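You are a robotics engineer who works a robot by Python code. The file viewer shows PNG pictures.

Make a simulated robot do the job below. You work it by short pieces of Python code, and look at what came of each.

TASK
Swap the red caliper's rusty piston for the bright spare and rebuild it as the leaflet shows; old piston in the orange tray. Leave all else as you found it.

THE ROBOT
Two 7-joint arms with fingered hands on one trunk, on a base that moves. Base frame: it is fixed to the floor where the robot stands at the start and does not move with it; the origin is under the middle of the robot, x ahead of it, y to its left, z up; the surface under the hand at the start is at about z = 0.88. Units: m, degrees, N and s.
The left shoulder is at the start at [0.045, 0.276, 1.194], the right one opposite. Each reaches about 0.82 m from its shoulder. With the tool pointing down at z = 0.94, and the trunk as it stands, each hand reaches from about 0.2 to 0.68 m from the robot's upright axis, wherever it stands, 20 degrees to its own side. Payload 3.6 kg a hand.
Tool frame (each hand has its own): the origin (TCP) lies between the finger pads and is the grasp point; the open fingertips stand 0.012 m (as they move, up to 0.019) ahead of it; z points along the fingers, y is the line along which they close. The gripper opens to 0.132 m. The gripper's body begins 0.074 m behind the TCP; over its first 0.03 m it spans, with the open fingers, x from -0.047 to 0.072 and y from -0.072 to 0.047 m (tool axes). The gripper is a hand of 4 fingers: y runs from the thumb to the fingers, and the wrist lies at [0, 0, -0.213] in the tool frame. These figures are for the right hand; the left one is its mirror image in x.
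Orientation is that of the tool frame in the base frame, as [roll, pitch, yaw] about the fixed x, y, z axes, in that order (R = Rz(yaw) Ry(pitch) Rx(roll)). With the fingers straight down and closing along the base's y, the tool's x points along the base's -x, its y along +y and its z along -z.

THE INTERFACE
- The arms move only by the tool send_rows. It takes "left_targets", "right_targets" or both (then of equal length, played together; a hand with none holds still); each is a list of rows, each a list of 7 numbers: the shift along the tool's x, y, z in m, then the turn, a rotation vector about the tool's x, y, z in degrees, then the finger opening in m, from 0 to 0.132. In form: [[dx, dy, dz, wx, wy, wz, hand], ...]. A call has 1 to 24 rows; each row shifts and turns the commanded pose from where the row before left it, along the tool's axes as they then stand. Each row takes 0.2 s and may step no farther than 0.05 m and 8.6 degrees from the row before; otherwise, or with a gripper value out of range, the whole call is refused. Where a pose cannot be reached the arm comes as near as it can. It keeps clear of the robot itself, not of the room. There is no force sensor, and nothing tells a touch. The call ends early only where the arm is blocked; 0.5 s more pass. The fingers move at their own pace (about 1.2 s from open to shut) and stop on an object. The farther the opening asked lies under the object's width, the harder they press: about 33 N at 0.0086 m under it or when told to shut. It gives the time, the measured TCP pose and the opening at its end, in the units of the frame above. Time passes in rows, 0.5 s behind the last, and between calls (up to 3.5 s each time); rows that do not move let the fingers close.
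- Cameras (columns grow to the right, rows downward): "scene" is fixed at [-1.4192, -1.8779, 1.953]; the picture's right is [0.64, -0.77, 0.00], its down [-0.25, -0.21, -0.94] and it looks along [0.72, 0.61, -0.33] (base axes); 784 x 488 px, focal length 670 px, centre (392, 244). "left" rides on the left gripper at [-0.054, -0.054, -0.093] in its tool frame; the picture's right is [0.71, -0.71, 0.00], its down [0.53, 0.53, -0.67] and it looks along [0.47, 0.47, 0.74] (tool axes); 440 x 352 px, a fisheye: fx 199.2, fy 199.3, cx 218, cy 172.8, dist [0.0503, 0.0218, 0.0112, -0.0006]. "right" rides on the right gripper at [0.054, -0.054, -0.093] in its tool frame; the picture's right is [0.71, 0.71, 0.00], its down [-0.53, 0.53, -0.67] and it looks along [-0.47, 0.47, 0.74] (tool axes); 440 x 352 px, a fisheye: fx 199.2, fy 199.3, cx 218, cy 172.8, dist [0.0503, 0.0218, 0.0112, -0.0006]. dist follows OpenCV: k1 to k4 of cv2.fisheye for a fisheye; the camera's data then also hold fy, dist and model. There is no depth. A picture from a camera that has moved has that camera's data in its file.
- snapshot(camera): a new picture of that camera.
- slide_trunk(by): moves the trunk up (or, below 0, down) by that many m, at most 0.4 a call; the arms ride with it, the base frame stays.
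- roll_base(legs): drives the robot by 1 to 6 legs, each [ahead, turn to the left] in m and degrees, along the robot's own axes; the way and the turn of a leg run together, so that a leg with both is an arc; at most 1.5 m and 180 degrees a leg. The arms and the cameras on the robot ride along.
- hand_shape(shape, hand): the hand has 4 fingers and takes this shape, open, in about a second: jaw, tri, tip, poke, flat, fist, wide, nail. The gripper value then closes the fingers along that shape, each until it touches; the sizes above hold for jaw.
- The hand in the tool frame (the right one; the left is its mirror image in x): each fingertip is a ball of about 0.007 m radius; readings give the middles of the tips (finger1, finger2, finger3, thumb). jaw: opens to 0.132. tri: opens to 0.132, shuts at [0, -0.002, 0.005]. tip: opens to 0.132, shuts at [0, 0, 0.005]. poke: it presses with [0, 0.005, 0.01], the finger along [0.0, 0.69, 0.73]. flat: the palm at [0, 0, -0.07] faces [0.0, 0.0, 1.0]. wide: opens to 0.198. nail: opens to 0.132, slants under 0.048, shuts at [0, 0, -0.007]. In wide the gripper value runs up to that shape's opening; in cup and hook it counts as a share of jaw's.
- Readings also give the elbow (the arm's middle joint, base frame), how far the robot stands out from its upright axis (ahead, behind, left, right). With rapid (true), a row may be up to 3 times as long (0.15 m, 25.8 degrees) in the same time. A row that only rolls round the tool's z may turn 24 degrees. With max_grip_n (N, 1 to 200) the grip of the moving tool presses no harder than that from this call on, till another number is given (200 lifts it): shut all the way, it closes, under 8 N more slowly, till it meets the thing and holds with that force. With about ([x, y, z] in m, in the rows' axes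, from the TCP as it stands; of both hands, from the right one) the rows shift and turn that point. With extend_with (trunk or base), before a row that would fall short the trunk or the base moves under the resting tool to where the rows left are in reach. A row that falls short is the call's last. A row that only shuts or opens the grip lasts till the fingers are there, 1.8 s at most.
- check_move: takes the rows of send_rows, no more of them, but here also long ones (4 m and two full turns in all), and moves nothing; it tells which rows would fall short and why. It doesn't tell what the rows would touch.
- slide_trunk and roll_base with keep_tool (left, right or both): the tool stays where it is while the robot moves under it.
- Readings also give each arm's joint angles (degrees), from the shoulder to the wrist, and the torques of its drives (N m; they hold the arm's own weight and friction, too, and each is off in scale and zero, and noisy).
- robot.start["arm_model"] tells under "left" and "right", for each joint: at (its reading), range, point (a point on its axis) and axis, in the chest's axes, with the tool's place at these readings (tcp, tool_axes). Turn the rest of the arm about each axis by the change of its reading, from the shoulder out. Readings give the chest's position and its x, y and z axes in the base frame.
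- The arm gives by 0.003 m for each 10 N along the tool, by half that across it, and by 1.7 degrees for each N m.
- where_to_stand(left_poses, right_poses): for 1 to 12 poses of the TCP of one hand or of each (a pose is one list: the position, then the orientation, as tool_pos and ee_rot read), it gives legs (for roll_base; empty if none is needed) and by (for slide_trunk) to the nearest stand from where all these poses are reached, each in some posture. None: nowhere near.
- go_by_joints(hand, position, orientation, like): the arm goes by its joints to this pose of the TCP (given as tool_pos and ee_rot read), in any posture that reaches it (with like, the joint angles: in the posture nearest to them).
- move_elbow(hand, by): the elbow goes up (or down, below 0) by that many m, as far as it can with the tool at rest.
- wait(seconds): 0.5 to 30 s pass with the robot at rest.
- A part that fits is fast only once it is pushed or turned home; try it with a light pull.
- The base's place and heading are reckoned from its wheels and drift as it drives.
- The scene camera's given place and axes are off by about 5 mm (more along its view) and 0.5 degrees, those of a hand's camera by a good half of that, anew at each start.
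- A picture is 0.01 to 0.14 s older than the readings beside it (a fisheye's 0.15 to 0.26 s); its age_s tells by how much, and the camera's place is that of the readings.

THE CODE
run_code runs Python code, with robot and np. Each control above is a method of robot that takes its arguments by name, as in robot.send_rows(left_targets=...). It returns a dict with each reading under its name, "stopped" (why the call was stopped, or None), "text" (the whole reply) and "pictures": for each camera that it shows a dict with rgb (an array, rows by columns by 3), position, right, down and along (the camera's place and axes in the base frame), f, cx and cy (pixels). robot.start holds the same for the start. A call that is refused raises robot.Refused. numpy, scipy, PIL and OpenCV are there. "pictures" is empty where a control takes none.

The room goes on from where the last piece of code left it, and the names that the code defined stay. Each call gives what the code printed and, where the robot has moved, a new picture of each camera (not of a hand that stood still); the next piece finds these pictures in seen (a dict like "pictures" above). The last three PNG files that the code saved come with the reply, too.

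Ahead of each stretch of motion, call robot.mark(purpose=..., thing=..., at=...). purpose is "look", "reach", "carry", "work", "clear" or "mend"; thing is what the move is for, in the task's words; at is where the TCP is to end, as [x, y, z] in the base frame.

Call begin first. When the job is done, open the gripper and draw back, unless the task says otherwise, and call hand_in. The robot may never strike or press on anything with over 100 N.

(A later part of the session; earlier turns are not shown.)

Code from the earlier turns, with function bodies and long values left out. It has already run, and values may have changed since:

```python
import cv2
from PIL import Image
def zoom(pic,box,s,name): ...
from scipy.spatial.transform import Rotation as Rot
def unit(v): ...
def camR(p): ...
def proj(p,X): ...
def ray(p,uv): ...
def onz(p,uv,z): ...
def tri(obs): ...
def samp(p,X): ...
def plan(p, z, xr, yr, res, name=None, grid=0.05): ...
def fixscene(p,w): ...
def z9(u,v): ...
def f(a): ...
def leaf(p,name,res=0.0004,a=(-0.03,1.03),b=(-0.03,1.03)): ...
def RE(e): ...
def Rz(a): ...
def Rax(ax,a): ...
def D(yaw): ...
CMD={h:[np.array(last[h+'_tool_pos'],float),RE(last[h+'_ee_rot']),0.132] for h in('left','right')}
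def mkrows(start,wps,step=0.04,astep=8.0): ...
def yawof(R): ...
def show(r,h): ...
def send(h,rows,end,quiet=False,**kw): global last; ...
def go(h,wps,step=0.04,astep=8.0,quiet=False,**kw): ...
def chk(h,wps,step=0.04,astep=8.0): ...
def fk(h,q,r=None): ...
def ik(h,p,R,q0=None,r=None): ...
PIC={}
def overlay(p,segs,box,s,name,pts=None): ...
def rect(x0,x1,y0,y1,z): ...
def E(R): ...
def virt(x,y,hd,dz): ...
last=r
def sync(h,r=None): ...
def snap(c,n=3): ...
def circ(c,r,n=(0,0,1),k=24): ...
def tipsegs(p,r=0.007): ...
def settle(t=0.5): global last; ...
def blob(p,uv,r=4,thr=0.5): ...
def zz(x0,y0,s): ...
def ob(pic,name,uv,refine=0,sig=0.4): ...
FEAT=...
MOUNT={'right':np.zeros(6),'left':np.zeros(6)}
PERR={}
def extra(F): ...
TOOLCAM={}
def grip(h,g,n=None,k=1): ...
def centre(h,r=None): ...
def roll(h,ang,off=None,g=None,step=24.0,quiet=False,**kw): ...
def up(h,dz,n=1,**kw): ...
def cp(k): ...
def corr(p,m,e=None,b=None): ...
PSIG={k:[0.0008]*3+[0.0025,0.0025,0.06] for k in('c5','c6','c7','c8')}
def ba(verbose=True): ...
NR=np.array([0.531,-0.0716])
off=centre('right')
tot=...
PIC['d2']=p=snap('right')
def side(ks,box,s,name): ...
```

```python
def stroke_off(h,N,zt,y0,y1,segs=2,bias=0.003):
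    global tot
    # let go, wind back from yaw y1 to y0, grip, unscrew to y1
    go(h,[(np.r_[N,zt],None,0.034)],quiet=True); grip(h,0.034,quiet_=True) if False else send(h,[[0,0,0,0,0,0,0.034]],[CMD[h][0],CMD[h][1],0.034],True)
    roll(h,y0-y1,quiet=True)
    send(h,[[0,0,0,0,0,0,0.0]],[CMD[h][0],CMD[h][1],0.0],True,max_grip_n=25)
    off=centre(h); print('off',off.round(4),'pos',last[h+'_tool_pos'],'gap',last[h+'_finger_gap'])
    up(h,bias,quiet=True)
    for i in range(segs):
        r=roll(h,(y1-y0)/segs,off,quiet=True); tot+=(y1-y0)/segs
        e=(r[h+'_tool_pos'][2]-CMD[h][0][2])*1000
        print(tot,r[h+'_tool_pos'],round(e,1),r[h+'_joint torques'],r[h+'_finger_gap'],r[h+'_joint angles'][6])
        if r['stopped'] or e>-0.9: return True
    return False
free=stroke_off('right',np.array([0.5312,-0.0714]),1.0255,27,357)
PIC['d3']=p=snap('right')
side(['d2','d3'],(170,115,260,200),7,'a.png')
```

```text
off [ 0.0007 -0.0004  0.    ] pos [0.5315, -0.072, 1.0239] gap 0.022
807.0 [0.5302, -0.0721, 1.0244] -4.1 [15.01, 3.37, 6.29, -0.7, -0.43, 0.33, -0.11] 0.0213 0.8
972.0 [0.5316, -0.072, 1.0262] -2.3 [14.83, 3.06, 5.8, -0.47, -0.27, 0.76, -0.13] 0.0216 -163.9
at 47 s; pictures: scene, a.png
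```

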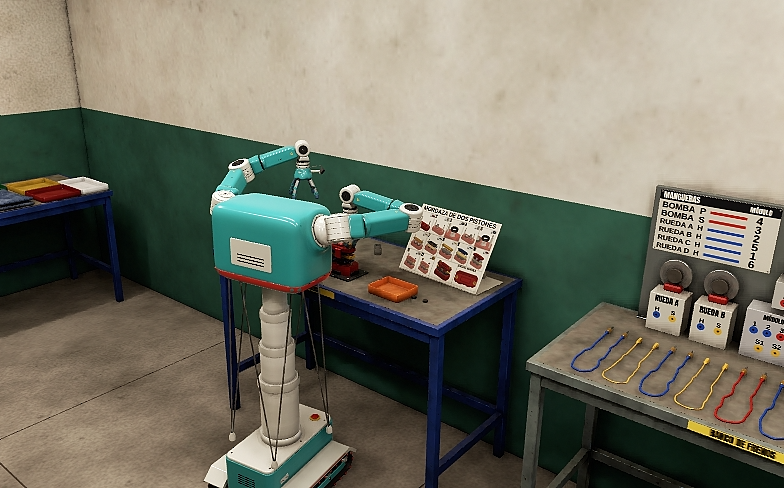

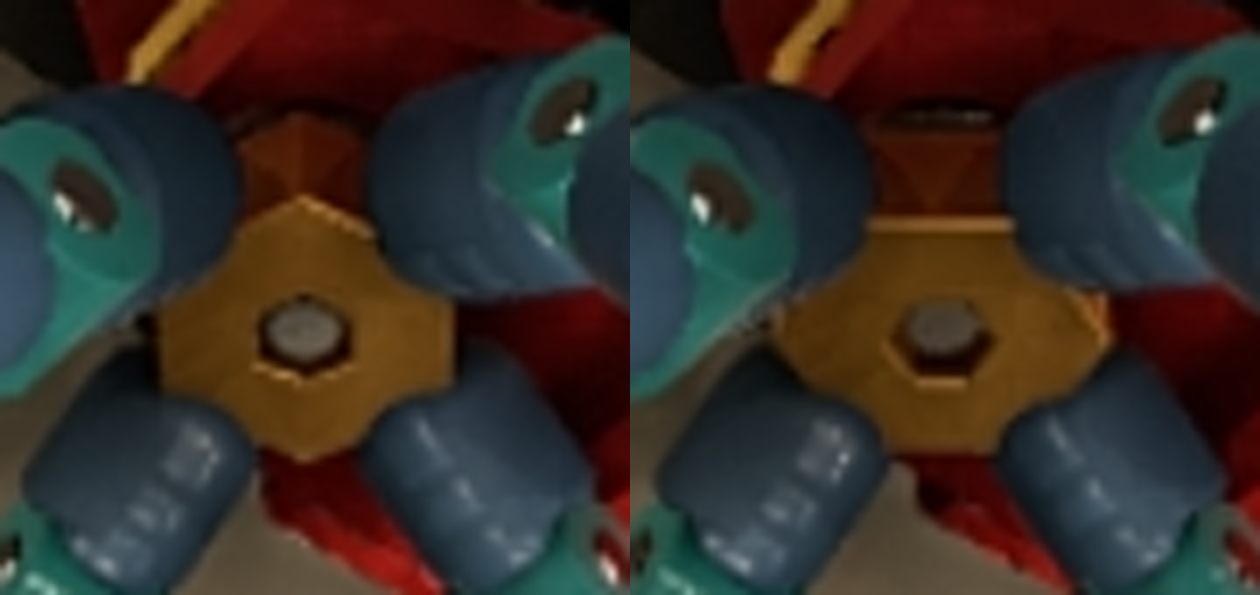

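```python
def stroke_off(h,N,zt,y0,y1,segs=2,bias=0.004):
    global tot
    go(h,[(np.r_[N,zt],None,0.034)],quiet=True); send(h,[[0,0,0,0,0,0,0.034]],[CMD[h][0],CMD[h][1],0.034],True)
    roll(h,y0-y1,quiet=True)
    send(h,[[0,0,0,0,0,0,0.0]],[CMD[h][0],CMD[h][1],0.0],True,max_grip_n=25)
    off=centre(h); print('off',off.round(4),'pos',last[h+'_tool_pos'],'gap',last[h+'_finger_gap'])
    up(h,bias,quiet=True)
    for i in range(segs):
        r=roll(h,(y1-y0)/segs,off,quiet=True); tot+=(y1-y0)/segs
        e=(r[h+'_tool_pos'][2]-CMD[h][0][2])*1000
        print(tot,r[h+'_tool_pos'],round(e,1),r[h+'_joint torques'],r[h+'_finger_gap'],r[h+'_joint angles'][6])
        if r['stopped'] or e>-1.5: return True
    return False
free=stroke_off('right',np.array([0.5312,-0.0716]),1.0265,27,357)
PIC['d4']=p=snap('right')
side(['d3','d4'],(170,115,260,200),7,'a.png')
```

```text
off [ 0.0001 -0.0002  0.    ] pos [0.5317, -0.0718, 1.0253] gap 0.0222
1137.0 [0.5325, -0.0719, 1.0276] -2.9 [17.15, 3.76, 8.39, -0.6, -0.73, -0.42, -0.13] 0.0222 0.8
1302.0 [0.5327, -0.0721, 1.0281] -2.4 [15.67, 3.46, 7.54, -0.17, 0.04, -0.26, -0.12] 0.0222 -164.2
at 57 s; pictures: scene, a.png
```

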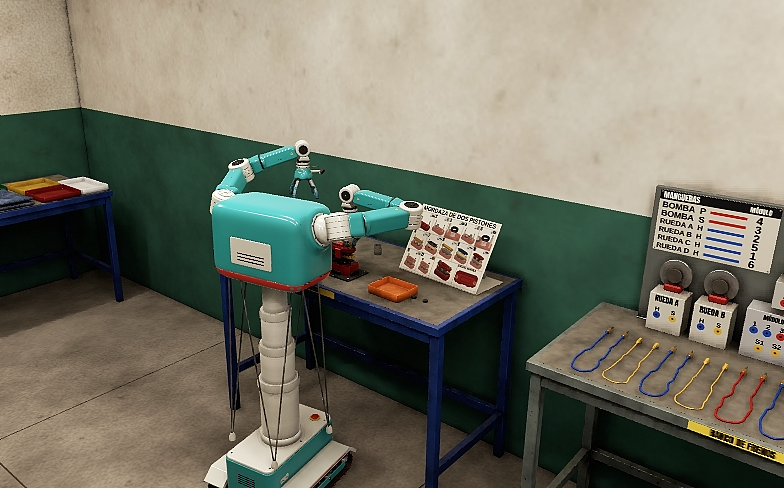

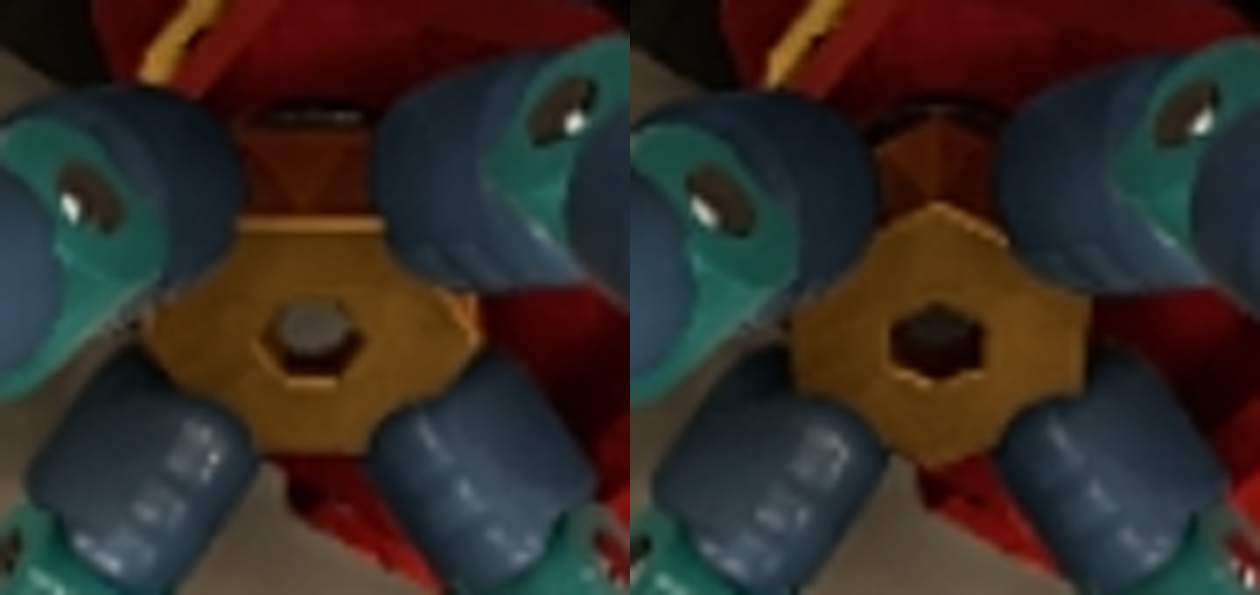

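```python
zt=1.0275
for k in range(2):
    free=stroke_off('right',np.array([0.5312,-0.0716]),zt,27,357); zt+=0.0009
    if free: break
PIC['d5']=p=snap('right'); print(free,last['chest position'])
side(['d4','d5'],(170,115,260,200),7,'a.png')
```

```text
off [-0.0005 -0.0009  0.    ] pos [0.5325, -0.0726, 1.027] gap 0.0214
1467.0 [0.5346, -0.0729, 1.0331] 1.6 [12.11, 2.75, 3.8, -0.13, -0.18, 0.1, 0.04] 0.0213 0.1
True [0.1818, 0.0077, 1.1851]
at 67 s; pictures: scene, right, a.png
```

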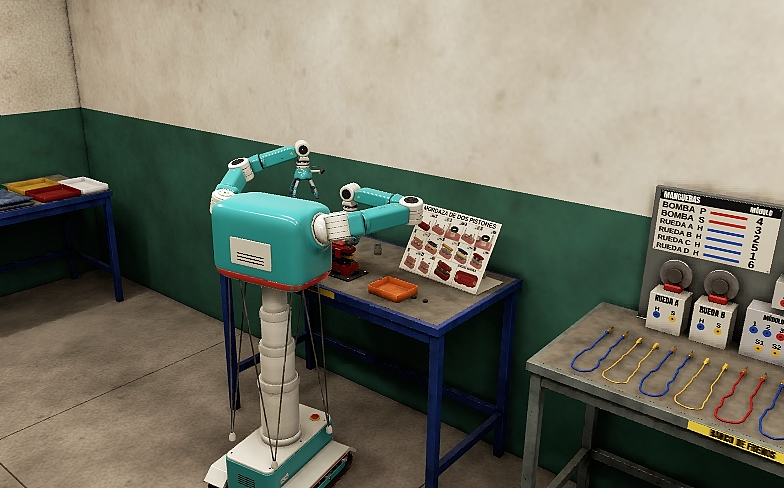

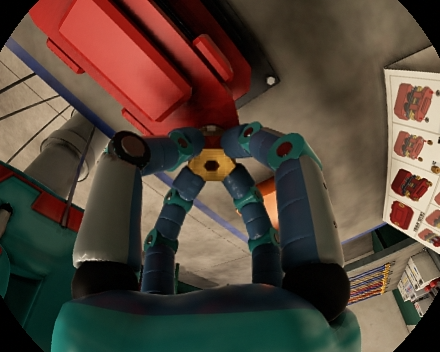

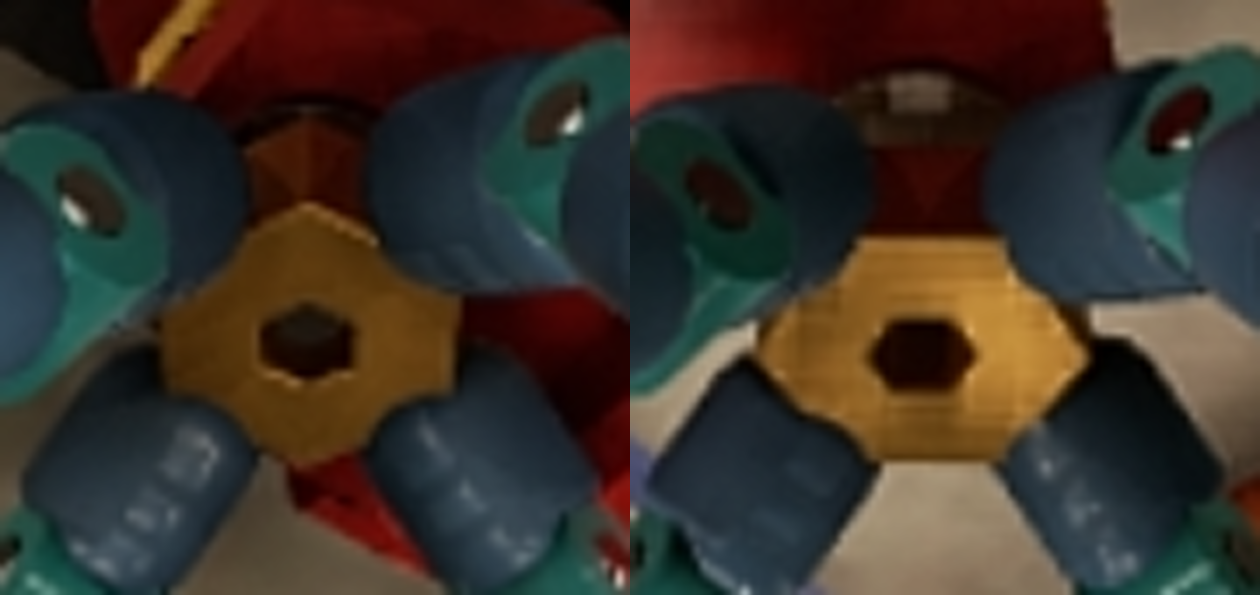

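```python
robot.mark(purpose='carry',thing='right nut',at=[0.68,-0.10,0.897])
r=go('right',[(CMD['right'][0]+[-0.002,0.001,0.006],None,None),(CMD['right'][0]+[-0.002,0.001,0.035],None,None,2)])
PIC['d6']=p=snap('right'); zoom(p,(140,60,290,210),6,'a.png')
from scipy.ndimage import gaussian_filter as gf
def sweep(ka,kb,xr,yr,zs):
    out=[]
    for z in zs:
        ims=[]
        for k in(ka,kb):
            g=np.log(plan(cp(k),z,xr,yr,0.001,None,0).astype(float).mean(2)+5); g=gf(g,1.5)-gf(g,8); ims.append((g-g.mean())/g.std())
        out.append((ims[0]*ims[1]).mean())
    return zs[int(np.argmax(out))].round(4),round(max(out),2)
zs=np.arange(0.87,0.90,0.001)
print(sweep('c3','c8',(0.40,0.58),(-0.22,-0.13),zs),sweep('c3','c7',(0.39,0.46),(-0.2,0.0),zs),sweep('c3','c5',(0.62,0.68),(-0.2,-0.08),zs),sweep('c7','c8',(0.39,0.46),(-0.2,0.0),zs))
```

```text
right t 68.1 stop None pos [0.5313, -0.0704, 1.0654] err mm [ 0.7  1.6 -1.1] rot [-179.8, 0.1, 11.8] yaw -168.2 gap 0.0213 
   q [86.5, 51.6, -59.0, 124.6, -77.0, 98.0, 0.9] tq [12.15, 1.89, 3.93, -0.43, -0.05, -0.09, 0.0] 
   tips [[0.0147, -0.0006, 0.003], [-0.0003, 0.016, 0.0055], [-0.0161, 0.0006, 0.0043], [-0.0002, -0.0166, 0.0044]]
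(np.float64(0.871), np.float64(0.0)) (np.float64(0.885), np.float64(-0.0)) (np.float64(0.9), np.float64(0.01)) (np.float64(0.889), np.float64(-0.0))
at 68 s; pictures: scene, right, a.png
```

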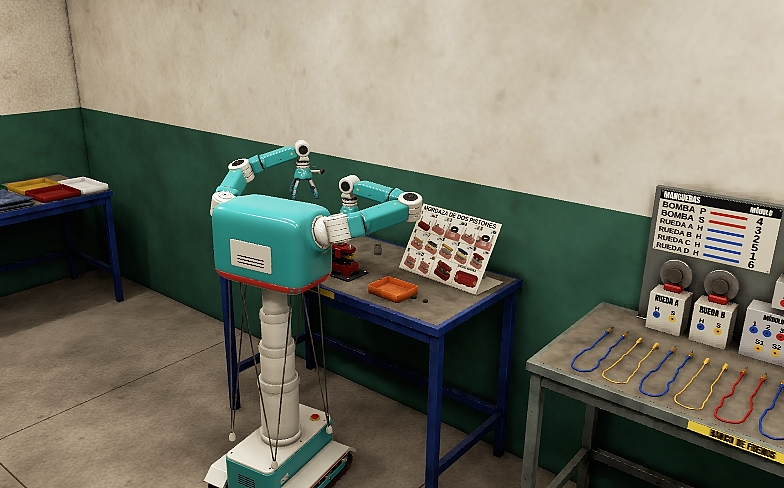

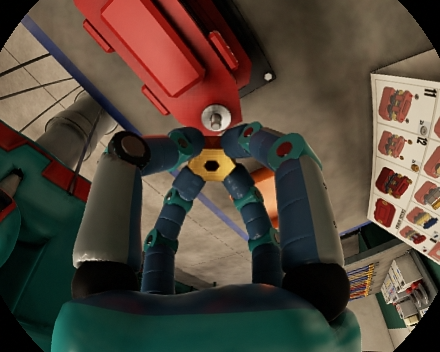

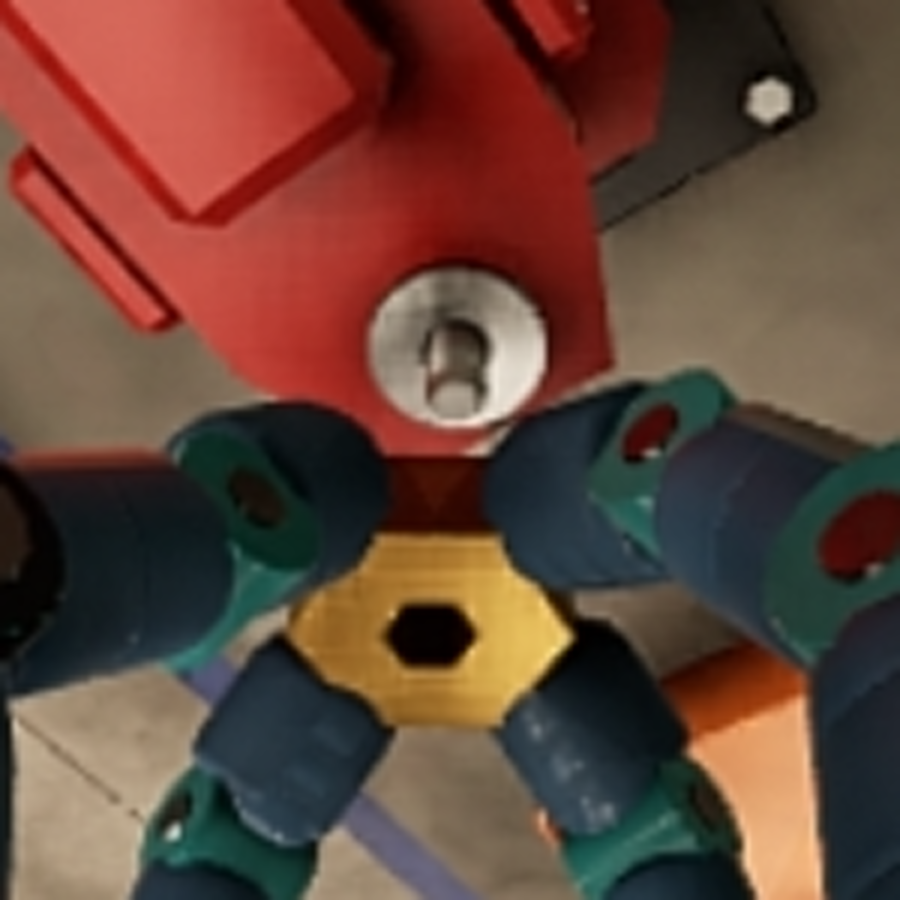

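```python
def tcam(h): return corr(TOOLCAM[h],MOUNT[h])
z=zz(140,60,6); tc=tcam('right')
for zt_ in(-0.004,-0.002,0,0.002): print(zt_,onz(tc,z(431,636),zt_).round(4),'near edge',onz(tc,z(437,535),zt_).round(4),'far',onz(tc,z(440,724),zt_).round(4))
for zt_ in(0.008,0.010,0.012,0.014): print(zt_,'bottom near edge',onz(tc,z(437,458),zt_).round(4))
ob('d6','bBR',z(768,99),4); ob('d6','sR',z(454,398)); ob('d6','bossF',z(198,208),0,0.7); ob('d6','bossB',z(352,95),0,0.7)
FEAT['wR']=np.array([0.531,-0.072,1.011]); 
PSIG['d6']=[0.0008,0.0008,0.002,0.0025,0.0025,0.0025]
ba(False)
print('washer',[onz(cp('d6'),z(458,347),zq).round(4) for zq in(1.008,1.010,1.012)],FEAT['sR'])
# table edge (grey/blue border) seen from different sides
a=[plan(cp(k),0.882,(0.35,0.50),(-0.25,0.1),0.0005,None,0.01) for k in('c3','c7','c8','c5')]
Image.fromarray(np.vstack([np.hstack(a[:2]),np.hstack(a[2:])])).save('a.png')
```

```text
-0.004 [-0.     -0.0011 -0.004 ] near edge [ 0.0087 -0.0087 -0.004 ] far [-0.0077  0.0075 -0.004 ]
-0.002 [-0.0012  0.0001 -0.002 ] near edge [ 0.0077 -0.0078 -0.002 ] far [-0.0091  0.0089 -0.002 ]
0 [-0.0025  0.0012 -0.    ] near edge [ 0.0066 -0.0068  0.    ] far [-0.0105  0.0102  0.    ]
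0.002 [-0.0037  0.0023  0.002 ] near edge [ 0.0056 -0.0058  0.002 ] far [-0.012   0.0115  0.002 ]
0.008 bottom near edge [ 0.009  -0.0092  0.008 ]
0.01 bottom near edge [ 0.0081 -0.0084  0.01  ]
0.012 bottom near edge [ 0.0072 -0.0076  0.012 ]
0.014 bottom near edge [ 0.0063 -0.0067  0.014 ]
washer [array([ 0.531 , -0.0732,  1.008 ]), array([ 0.5315, -0.0724,  1.01  ]), array([ 0.5321, -0.0716,  1.012 ])] [ 0.53101018 -0.07211434  1.02430142]
at 68 s; pictures: a.png
```

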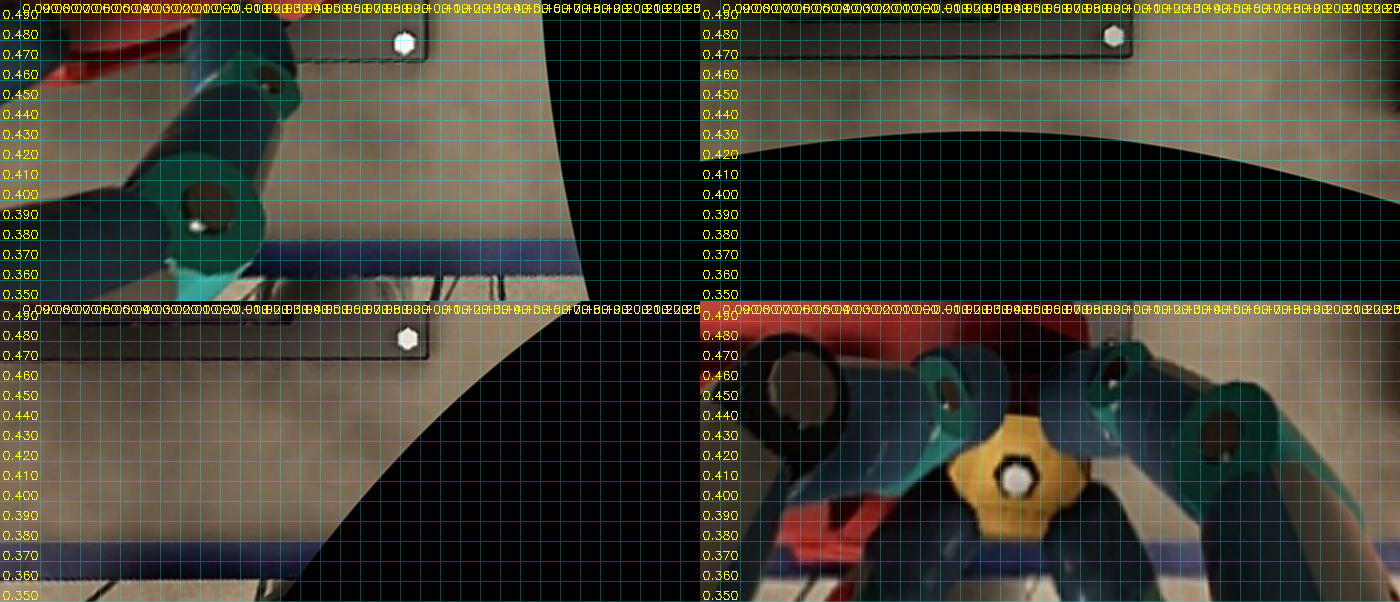

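```python
sync('right')
NUT1=np.array([0.68,-0.09])
robot.mark(purpose='carry',thing='right nut',at=[0.68,-0.09,0.896])
r=go('right',[([0.60,-0.08,1.06],D(168),None),([0.66,-0.088,1.01],D(146),None),([0.68,-0.09,0.94],D(128),None),([0.68,-0.09,0.905],D(120),None),([0.68,-0.09,0.898],None,None,2)])
PIC['e0']=p=snap('right'); zoom(p,(140,80,290,230),6,'a.png')
```

```text
right t 71.0 stop None pos [0.68, -0.0918, 0.8976] err mm [ 0.  -1.8 -0.4] rot [-179.9, -0.2, -59.8] yaw 120.2 gap 0.0213 
   q [71.7, 46.7, -71.7, 94.8, -98.4, 84.4, 42.0] tq [15.15, 3.88, 4.68, 0.98, 0.03, 0.02, -0.13] 
   tips [[0.0147, -0.0006, 0.003], [0.0004, 0.0152, 0.0042], [-0.0161, 0.0006, 0.0043], [0.0003, -0.0166, 0.0032]]
at 71 s; pictures: scene, right, a.png
```

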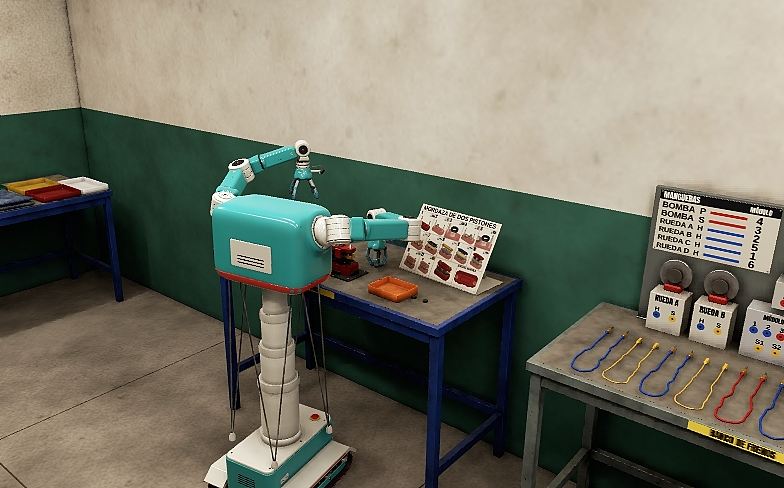

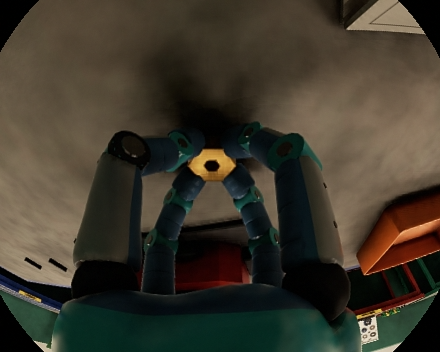

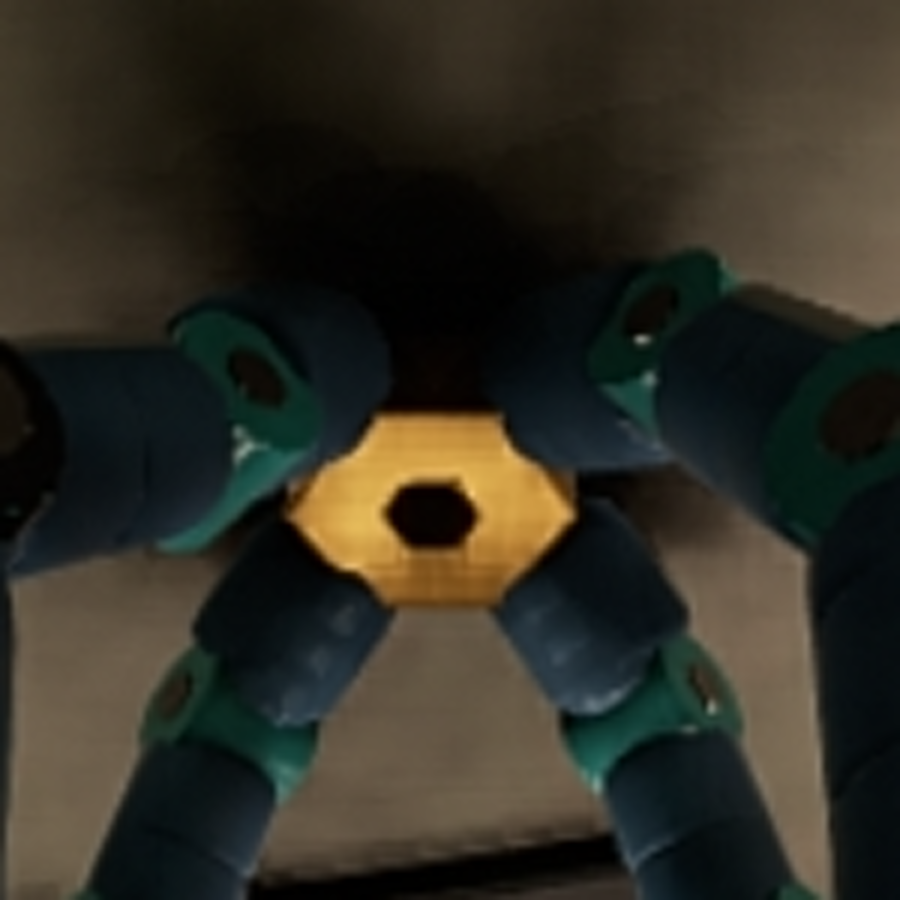

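```python
def touch(h,step=0.002,n=5,thr=0.0009):
    e0=last[h+'_tool_pos'][2]-CMD[h][0][2]
    for i in range(n):
        r=up(h,-step,quiet=True); e=r[h+'_tool_pos'][2]-CMD[h][0][2]
        print('cmd %.4f'%CMD[h][0][2],r[h+'_tool_pos'],'de %.1f'%((e-e0)*1000),r[h+'_joint torques'])
        if e-e0>thr or r['stopped']: return True
    return False
touch('right',0.0025,4)
```

```text
cmd 0.8955 [0.6806, -0.0912, 0.8963] de 1.2 [14.29, 2.93, 4.37, 0.72, 0.0, -0.07, -0.09]
at 72 s; pictures: scene
```

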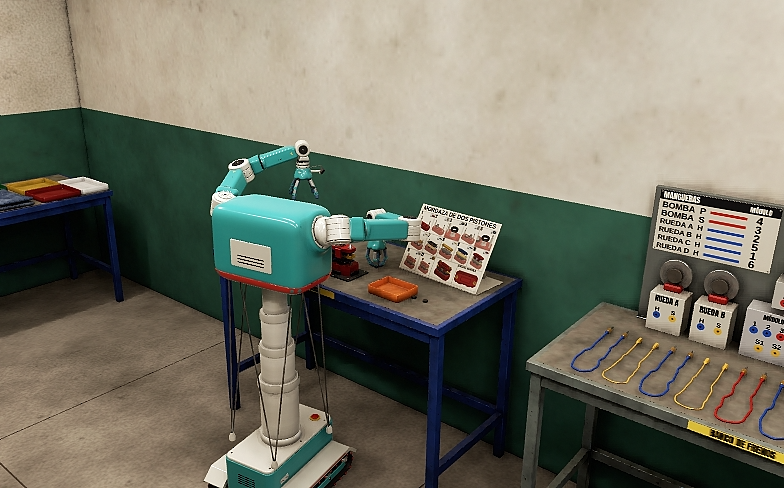

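```python
t=touch('right',0.002,1)
```

```text
cmd 0.8935 [0.6815, -0.0926, 0.8942] de -0.1 [15.05, 2.71, 4.61, 0.82, -0.05, -0.11, -0.09]
at 72 s; pictures: scene
```

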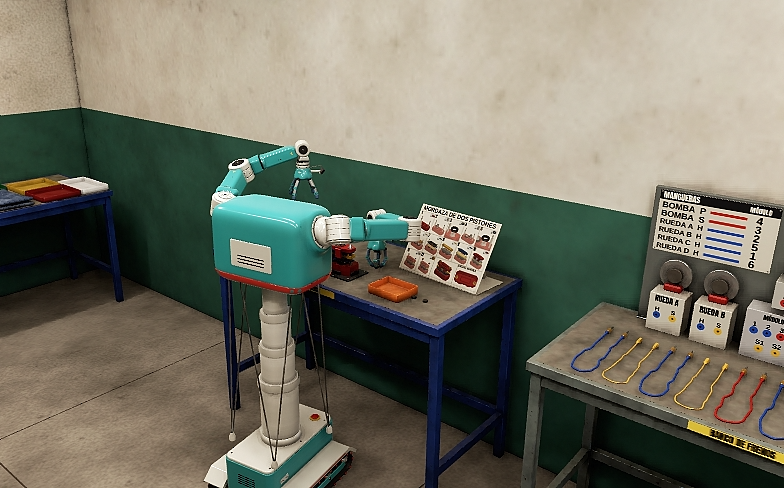

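```python
def touch(h,step=0.002,n=5,thr=0.0018,tq=1.6):
    e0=last[h+'_tool_pos'][2]-CMD[h][0][2]; t0=np.array(last[h+'_joint torques'])
    for i in range(n):
        r=up(h,-step,quiet=True); e=r[h+'_tool_pos'][2]-CMD[h][0][2]; dt=np.array(r[h+'_joint torques'])-t0
        print('cmd %.4f'%CMD[h][0][2],r[h+'_tool_pos'],'de %.1f'%((e-e0)*1000),'dtq',dt.round(1))
        if e-e0>thr or dt[0]<-tq or r['stopped']: return True
    return False
t=touch('right',0.002,3)
```

```text
cmd 0.8915 [0.6805, -0.0909, 0.8934] de 1.2 dtq [-1.2 -0.2 -0.8  0.4  0.2  0.1 -0. ]
cmd 0.8895 [0.6805, -0.0909, 0.8932] de 3.0 dtq [-2.8 -0.6 -1.7  0.1 -0.1  0.   0. ]
at 73 s; pictures: scene
```

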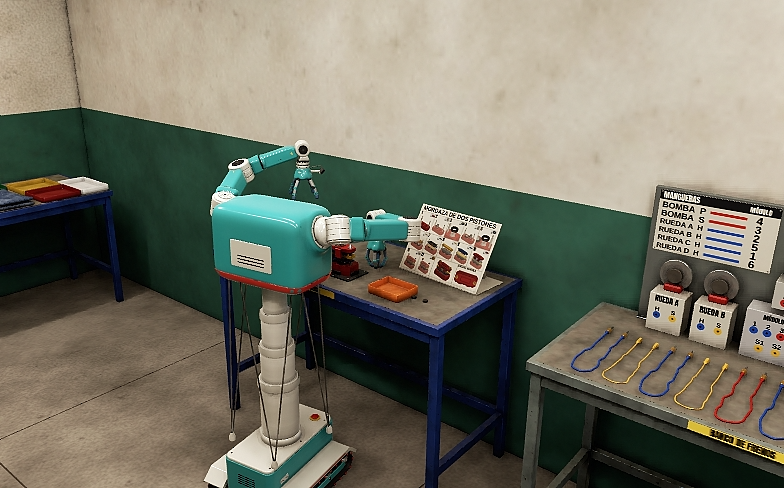

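```python
TZ=0.882
robot.mark(purpose='clear',thing='right nut',at=[0.68,-0.09,0.93])
go('right',[(CMD['right'][0]+[0,0,0.0042],None,None)],quiet=True)
r=grip('right',0.036)
NUT1=dict(p=np.array(last['right_tool_pos']),yaw=120)
r=go('right',[(CMD['right'][0]+[0,0,0.035],None,None,2)],quiet=True)
PIC['e1']=snap('right')
robot.mark(purpose='reach',thing='left nut',at=[0.53,0.0755,1.025])
r=go('right',[([0.665,-0.07,1.0],D(104),None),([0.61,0.0,1.06],D(80),None),([0.54,0.068,1.06],D(53),None),([0.53,0.0755,1.045],D(45),None),(None,None,None)])
PIC['e2']=p=snap('right'); zoom(p,(120,40,310,240),5,'a.png')
```

```text
right t 74.9 stop None pos [0.6805, -0.091, 0.8962] err mm [ 0.5 -1.   2.5] rot [-179.9, -0.2, -59.8] yaw 120.2 gap 0.0358 
   q [71.5, 46.4, -71.8, 94.5, -98.7, 84.2, 42.0] tq [14.79, 3.31, 4.47, 0.95, -0.03, 0.0, -0.06] 
   tips [[0.0243, -0.0004, 0.005], [0.0002, 0.0252, 0.0056], [-0.0239, 0.0, 0.0051], [-0.0006, -0.0232, 0.0054]]
right t 78.2 stop None pos [0.5305, 0.0759, 1.0447] err mm [ 0.5  0.4 -0.3] rot [-179.6, 0.2, -134.5] yaw 45.5 gap 0.0358 
   q [94.7, 25.8, -68.2, 101.8, -83.6, 94.1, 150.2] tq [13.6, 3.1, 4.15, -0.07, 0.02, -0.03, -0.07] 
   tips [[0.0251, -0.0009, 0.0048], [0.0002, 0.0252, 0.0056], [-0.0239, 0.0, 0.0051], [-0.0006, -0.0232, 0.0054]]
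at 78 s; pictures: scene, right, a.png
```

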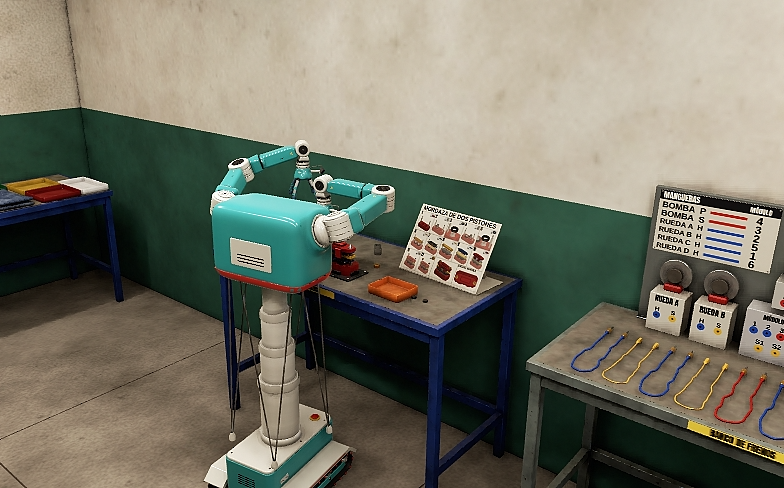

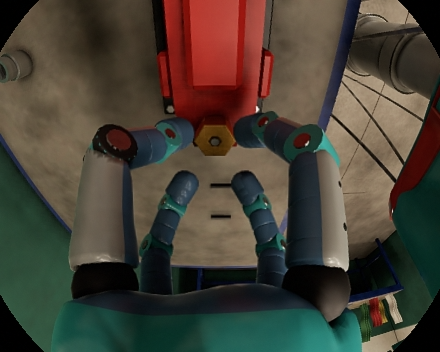

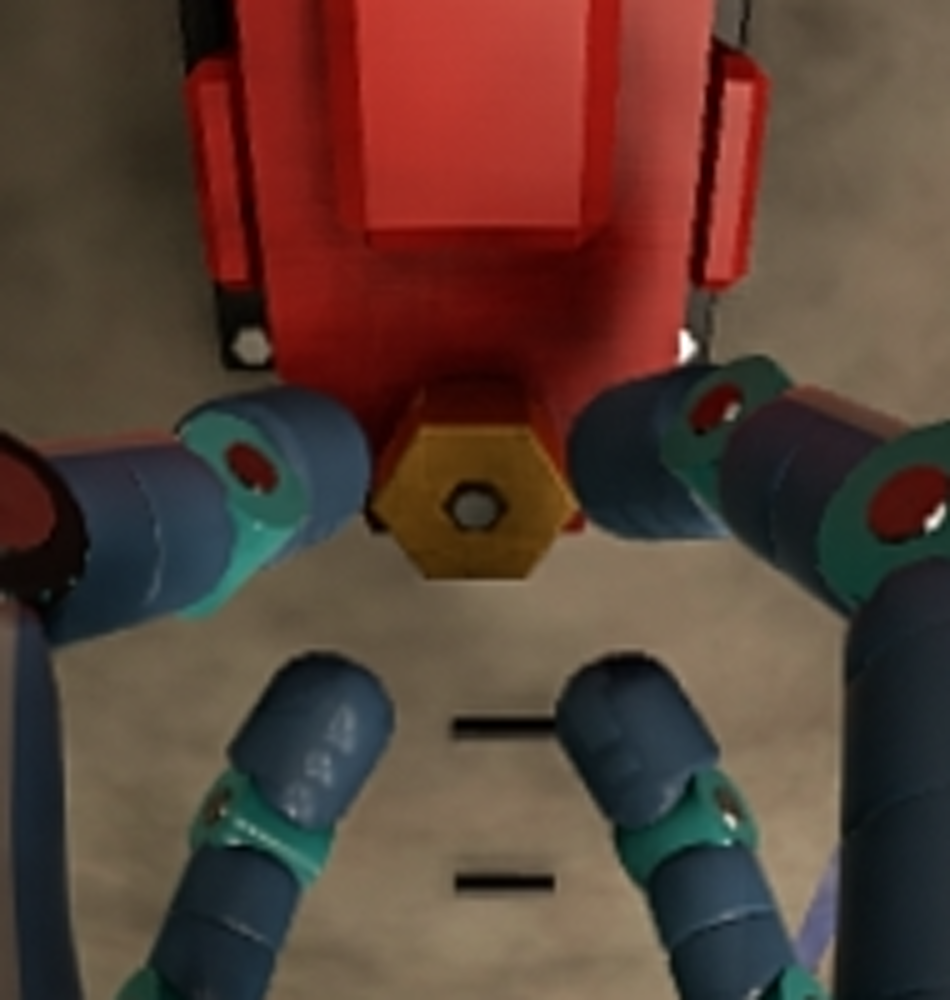

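```python
z=zz(120,40,5)
ob('e2','nL',z(475,504)); ob('e2','bBL',z(250,345),4,0.6)
FEAT['sL']=np.array([0.53,0.075,1.024]); ob('e2','sL',z(474,508)); ob('c7','sL',zz(150,20,5)(1305,700),0,0.7); ob('c5','sL',zz(10,20,5)(122,810),0,0.7)
FEAT['spare']=np.array([0.807,0.012,0.931])
ba(False); print(FEAT['nL'],FEAT['sL'],FEAT['sR'],PERR['e2'].round(4))
print('in tool',onz(tcam('right'),z(475,504),1.0447-1.0234))
```

```text
[0.53022631 0.07394837 1.02352208] [0.53033847 0.0740176  1.02416139] [ 0.53104052 -0.07215918  1.02451434] [-0.0002  0.0003  0.0002 -0.0006  0.0003 -0.0003]
in tool [ 0.00124385 -0.00013103  0.0213    ]
at 78 s; pictures: none, as the robot has not moved
```

```python
NL=np.array([0.5299,0.0739])
r=go('right',[(np.r_[NL,1.024],None,None,3)])
robot.mark(purpose='work',thing='left nut',at=[0.53,0.074,1.024])
r=grip('right',0.0,25); off=centre('right'); print(off)
PIC['e3']=snap('right')
tot=0
if np.linalg.norm(off)<0.002:
    r=roll('right',300,off); tot=300
PIC['e4']=snap('right')
side(['e3','e4'],(170,115,260,200),7,'a.png')
```

```text
right t 79.2 stop None pos [0.531, 0.071, 1.0248] err mm [ 1.1 -2.9  0.8] rot [-179.7, 0.2, -135.0] yaw 45.0 gap 0.0358 
   q [93.3, 26.0, -69.4, 102.6, -85.1, 93.0, 150.7] tq [14.45, 3.17, 4.43, 0.17, 0.06, 0.05, -0.09] 
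   tips [[0.0251, -0.0009, 0.0048], [0.0002, 0.0252, 0.0056], [-0.0239, 0.0, 0.0051], [-0.0006, -0.0232, 0.0054]]
right t 80.5 stop None pos [0.5309, 0.0708, 1.0251] err mm [ 1.  -3.1  1.1] rot [-179.6, 0.2, -135.0] yaw 45.0 gap 0.02 
   q [93.3, 26.0, -69.4, 102.7, -85.1, 93.0, 150.7] tq [13.67, 2.4, 4.58, -0.21, -0.19, -0.2, -0.1] 
   tips [[0.0149, -0.0003, 0.005], [0.0, 0.0189, 0.0055], [-0.0185, 0.0006, 0.0051], [-0.0006, -0.0137, 0.0048]]
[-0.0018  0.0026  0.    ]
at 80 s; pictures: scene, right, a.png
```

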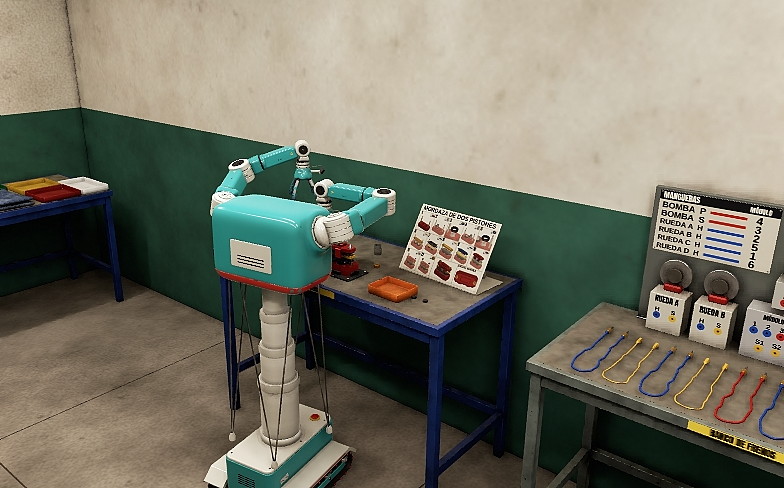

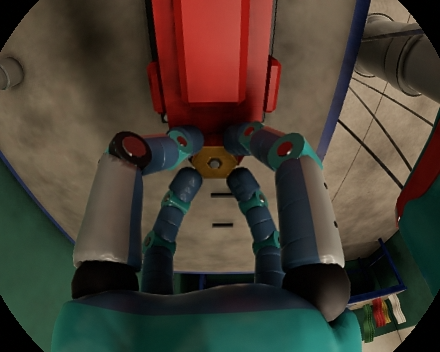

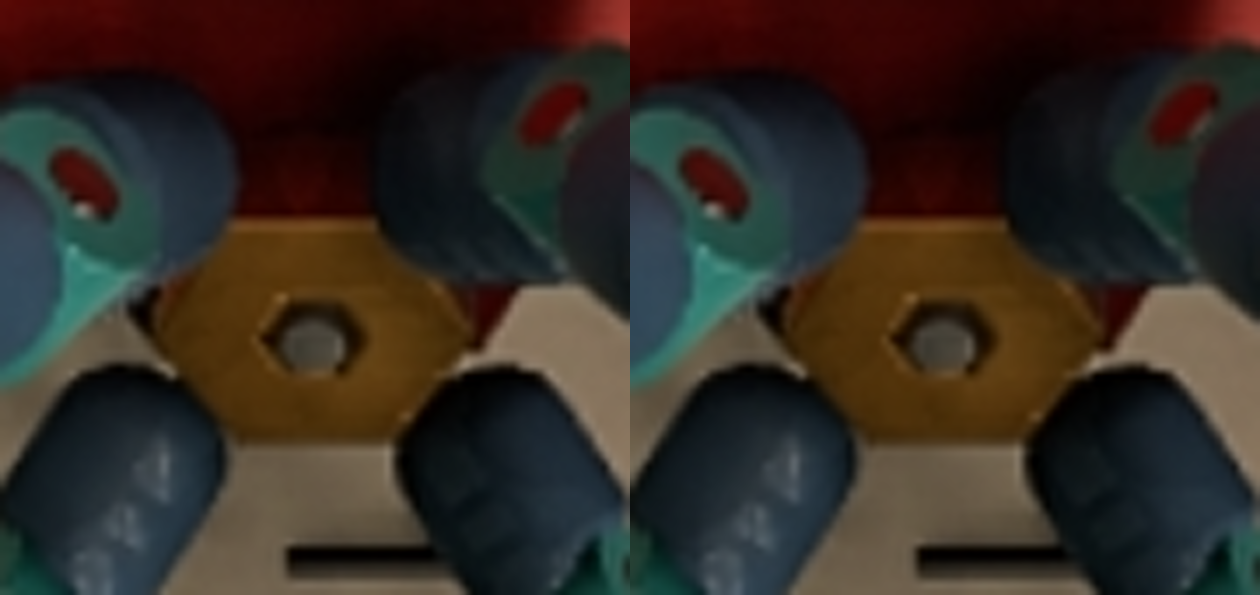

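```python
def ctips(h,row):
    c=robot.check_move(**{h+'_targets':[row]}); return np.array(c[h+' fingertips at the last pose, as now bent (base frame)'])
g=CMD['right'][2]
t0=ctips('right',[0,0,0,0,0,0,g]); print(t0)
R=RE(last['right_ee_rot']); print((np.array(last['right_tool_pos'])+np.array(last['right_fingertips'])@R.T).round(4))
for d in ([1,0,0],[0,1,0],[0,0,1]): print((ctips('right',d+[0,0,0,g])-t0).mean(0))
print(CMD['right'][1].T.round(4)); print(R.T.round(4))
```

```text
[[0.519 0.061 1.019]
 [0.517 0.085 1.019]
 [0.543 0.085 1.019]
 [0.54  0.062 1.019]]
[[0.5206 0.06   1.0201]
 [0.5176 0.0842 1.0195]
 [0.5436 0.0843 1.0201]
 [0.541  0.0615 1.0204]]
[-0.7045 -0.71   -0.002 ]
[-0.70975  0.7045  -0.004  ]
[ 0.00375 -0.00125 -1.     ]
[[-0.7071 -0.7071  0.    ]
 [-0.7071  0.7071  0.    ]
 [ 0.      0.     -1.    ]]
[[-0.7071 -0.7071 -0.0035]
 [-0.7071  0.7071 -0.007 ]
 [ 0.0074 -0.0025 -1.    ]]
at 80 s; pictures: scene
```

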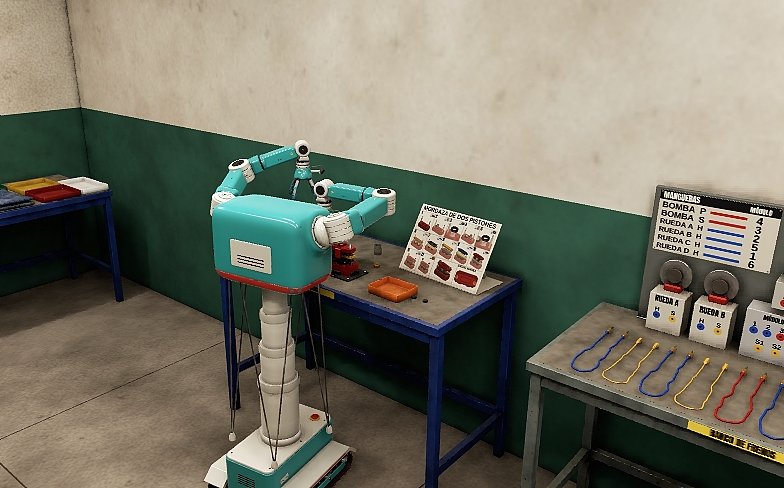

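```python
def cmdpose(h):
    g=CMD[h][2]
    ps=[ctips(h,[0,0,0]+w+[g]).mean(0) for w in([0,0,0],[179.99,0,0],[0,179.99,0],[0,0,179.99])]
    p=np.mean(ps,0); t0=ps[0]
    A=np.array([(ctips(h,d+[0,0,0,g]).mean(0)-t0)/3 for d in([3,0,0],[0,3,0],[0,0,3])]).T
    u,s,vt=np.linalg.svd(A); return p,u@vt
def csync(h,verbose=True):
    p,R=cmdpose(h)
    if verbose: print(h,'cmd',p.round(4),'was off by',((p-CMD[h][0])*1000).round(1),np.degrees(Rot.from_matrix(R@CMD[h][1].T).as_rotvec()).round(2),'meas-cmd',((np.array(last[h+'_tool_pos'])-p)*1000).round(1))
    CMD[h][0]=p; CMD[h][1]=R
csync('right'); csync('left')
```

```text
Traceback (most recent call last):
  File "code46", line 12, in <module>
    csync('right'); csync('left')
    ~~~~~^^^^^^^^^
  File "code46", line 9, in csync
    p,R=cmdpose(h)
        ~~~~~~~^^^
  File "code46", line 6, in cmdpose
    A=np.array([(ctips(h,d+[0,0,0,g]).mean(0)-t0)/3 for d in([3,0,0],[0,3,0],[0,0,3])]).T
                 ~~~~~^^^^^^^^^^^^^^^
  File "code45", line 3, in ctips
    c=robot.check_move(**{h+'_targets':[row]}); return np.array(c[h+' fingertips at the last pose, as now bent (base frame)'])
Refused: 3 is not a number from -1.5 to 1.5
at 80 s; pictures: scene
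```

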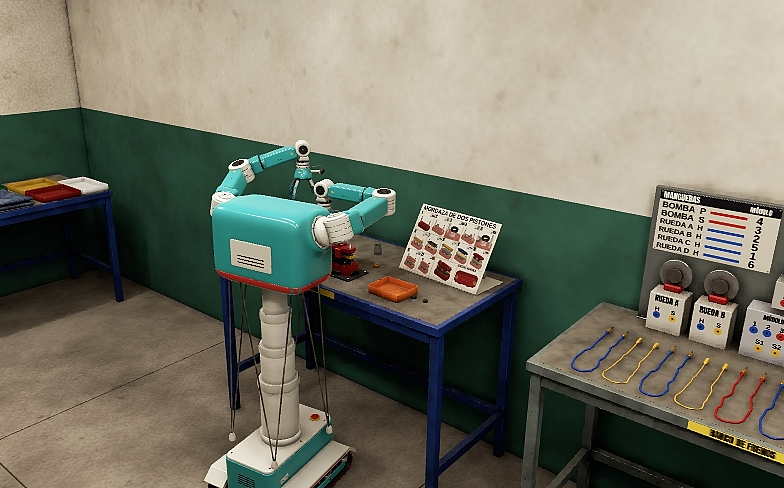

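```python
import time
def cmdpose(h):
    g=CMD[h][2]
    ps=[ctips(h,[0,0,0]+w+[g]).mean(0) for w in([0,0,0],[179.99,0,0],[0,179.99,0],[0,0,179.99])]
    p=np.mean(ps,0); t0=ps[0]
    A=np.array([(ctips(h,d+[0,0,0,g]).mean(0)-t0) for d in([1,0,0],[0,1,0],[0,0,1])]).T
    u,s,vt=np.linalg.svd(A); return p,u@vt
t=time.time(); csync('right'); csync('left'); print(time.time()-t)
```

```text
right cmd [0.53  0.072 1.024] was off by [ 0.1 -1.9  0. ] [-0.08 -0.23  0.22] meas-cmd [ 0.9 -1.2  1.1]
left cmd [0.648 0.326 1.145] was off by [-1.9 -1.   2.1] [ 0.03 -0.08 -0.  ] meas-cmd [ 1.6  0.6 -2. ]
6.222569465637207
at 80 s; pictures: scene
```

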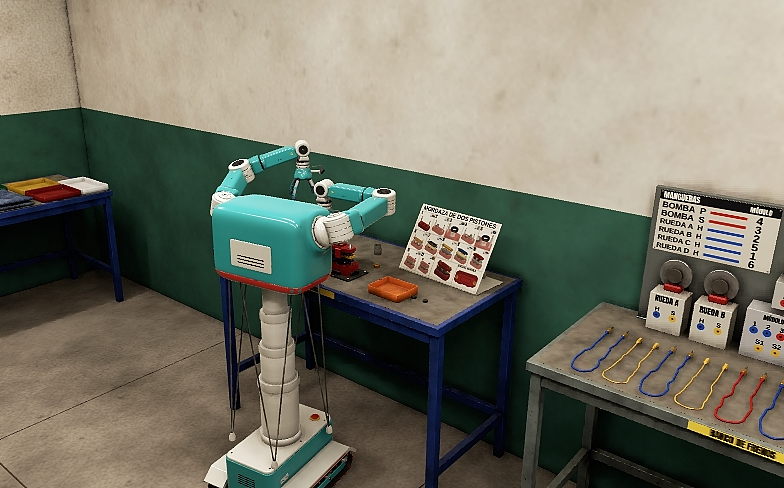

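```python
off=np.array([-0.0018,0.0024,0])
r=roll('right',300,off); tot=300
def stroke_off(h,N,zt,y0,y1,bias=0.0):
    global tot
    go(h,[(np.r_[N,zt],D(y1),0.034)],quiet=True); send(h,[[0,0,0,0,0,0,0.034]],[CMD[h][0],CMD[h][1],0.034],True)
    roll(h,y0-y1,quiet=True)
    send(h,[[0,0,0,0,0,0,0.0]],[CMD[h][0],CMD[h][1],0.0],True,max_grip_n=25)
    off=centre(h); print('off',off.round(4),'pos',last[h+'_tool_pos'],'gap',last[h+'_finger_gap'])
    if bias: up(h,bias,quiet=True)
    r=roll(h,y1-y0,off,quiet=True); tot+=(y1-y0)
    e=(r[h+'_tool_pos'][2]-CMD[h][0][2])*1000
    print(tot,r[h+'_tool_pos'],round(e,1),r[h+'_joint torques'],r[h+'_finger_gap'],r[h+'_joint angles'][6],r['stopped'])
    return e
NL=np.array([0.5300,0.0742])
stroke_off('right',NL,1.0248,45,345)
PIC['e5']=snap('right')
side(['e3','e5'],(170,115,260,200),7,'a.png')
```

```text
right t 83.6 stop None pos [0.5276, 0.0721, 1.0245] err mm [ 0.4 -1.   0.5] rot [-179.9, 0.6, 165.4] yaw -14.6 gap 0.0208 
   q [90.1, 24.1, -64.3, 102.8, -87.7, 98.5, -148.8] tq [13.41, 1.15, 4.52, 1.37, 0.63, -0.77, -0.18] 
   tips [[0.014, -0.0002, 0.0039], [-0.0008, 0.0177, 0.0044], [-0.0168, -0.0002, 0.004], [0.0001, -0.0131, 0.0039]]
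off [0. 0. 0.] pos [0.5313, 0.0738, 1.0259] gap 0.0185
600 [0.53, 0.0741, 1.026] 1.2 [13.51, 1.11, 3.96, 0.19, -0.32, -0.62, -0.17] 0.0188 -149.4 None
at 92 s; pictures: scene, right, a.png
```

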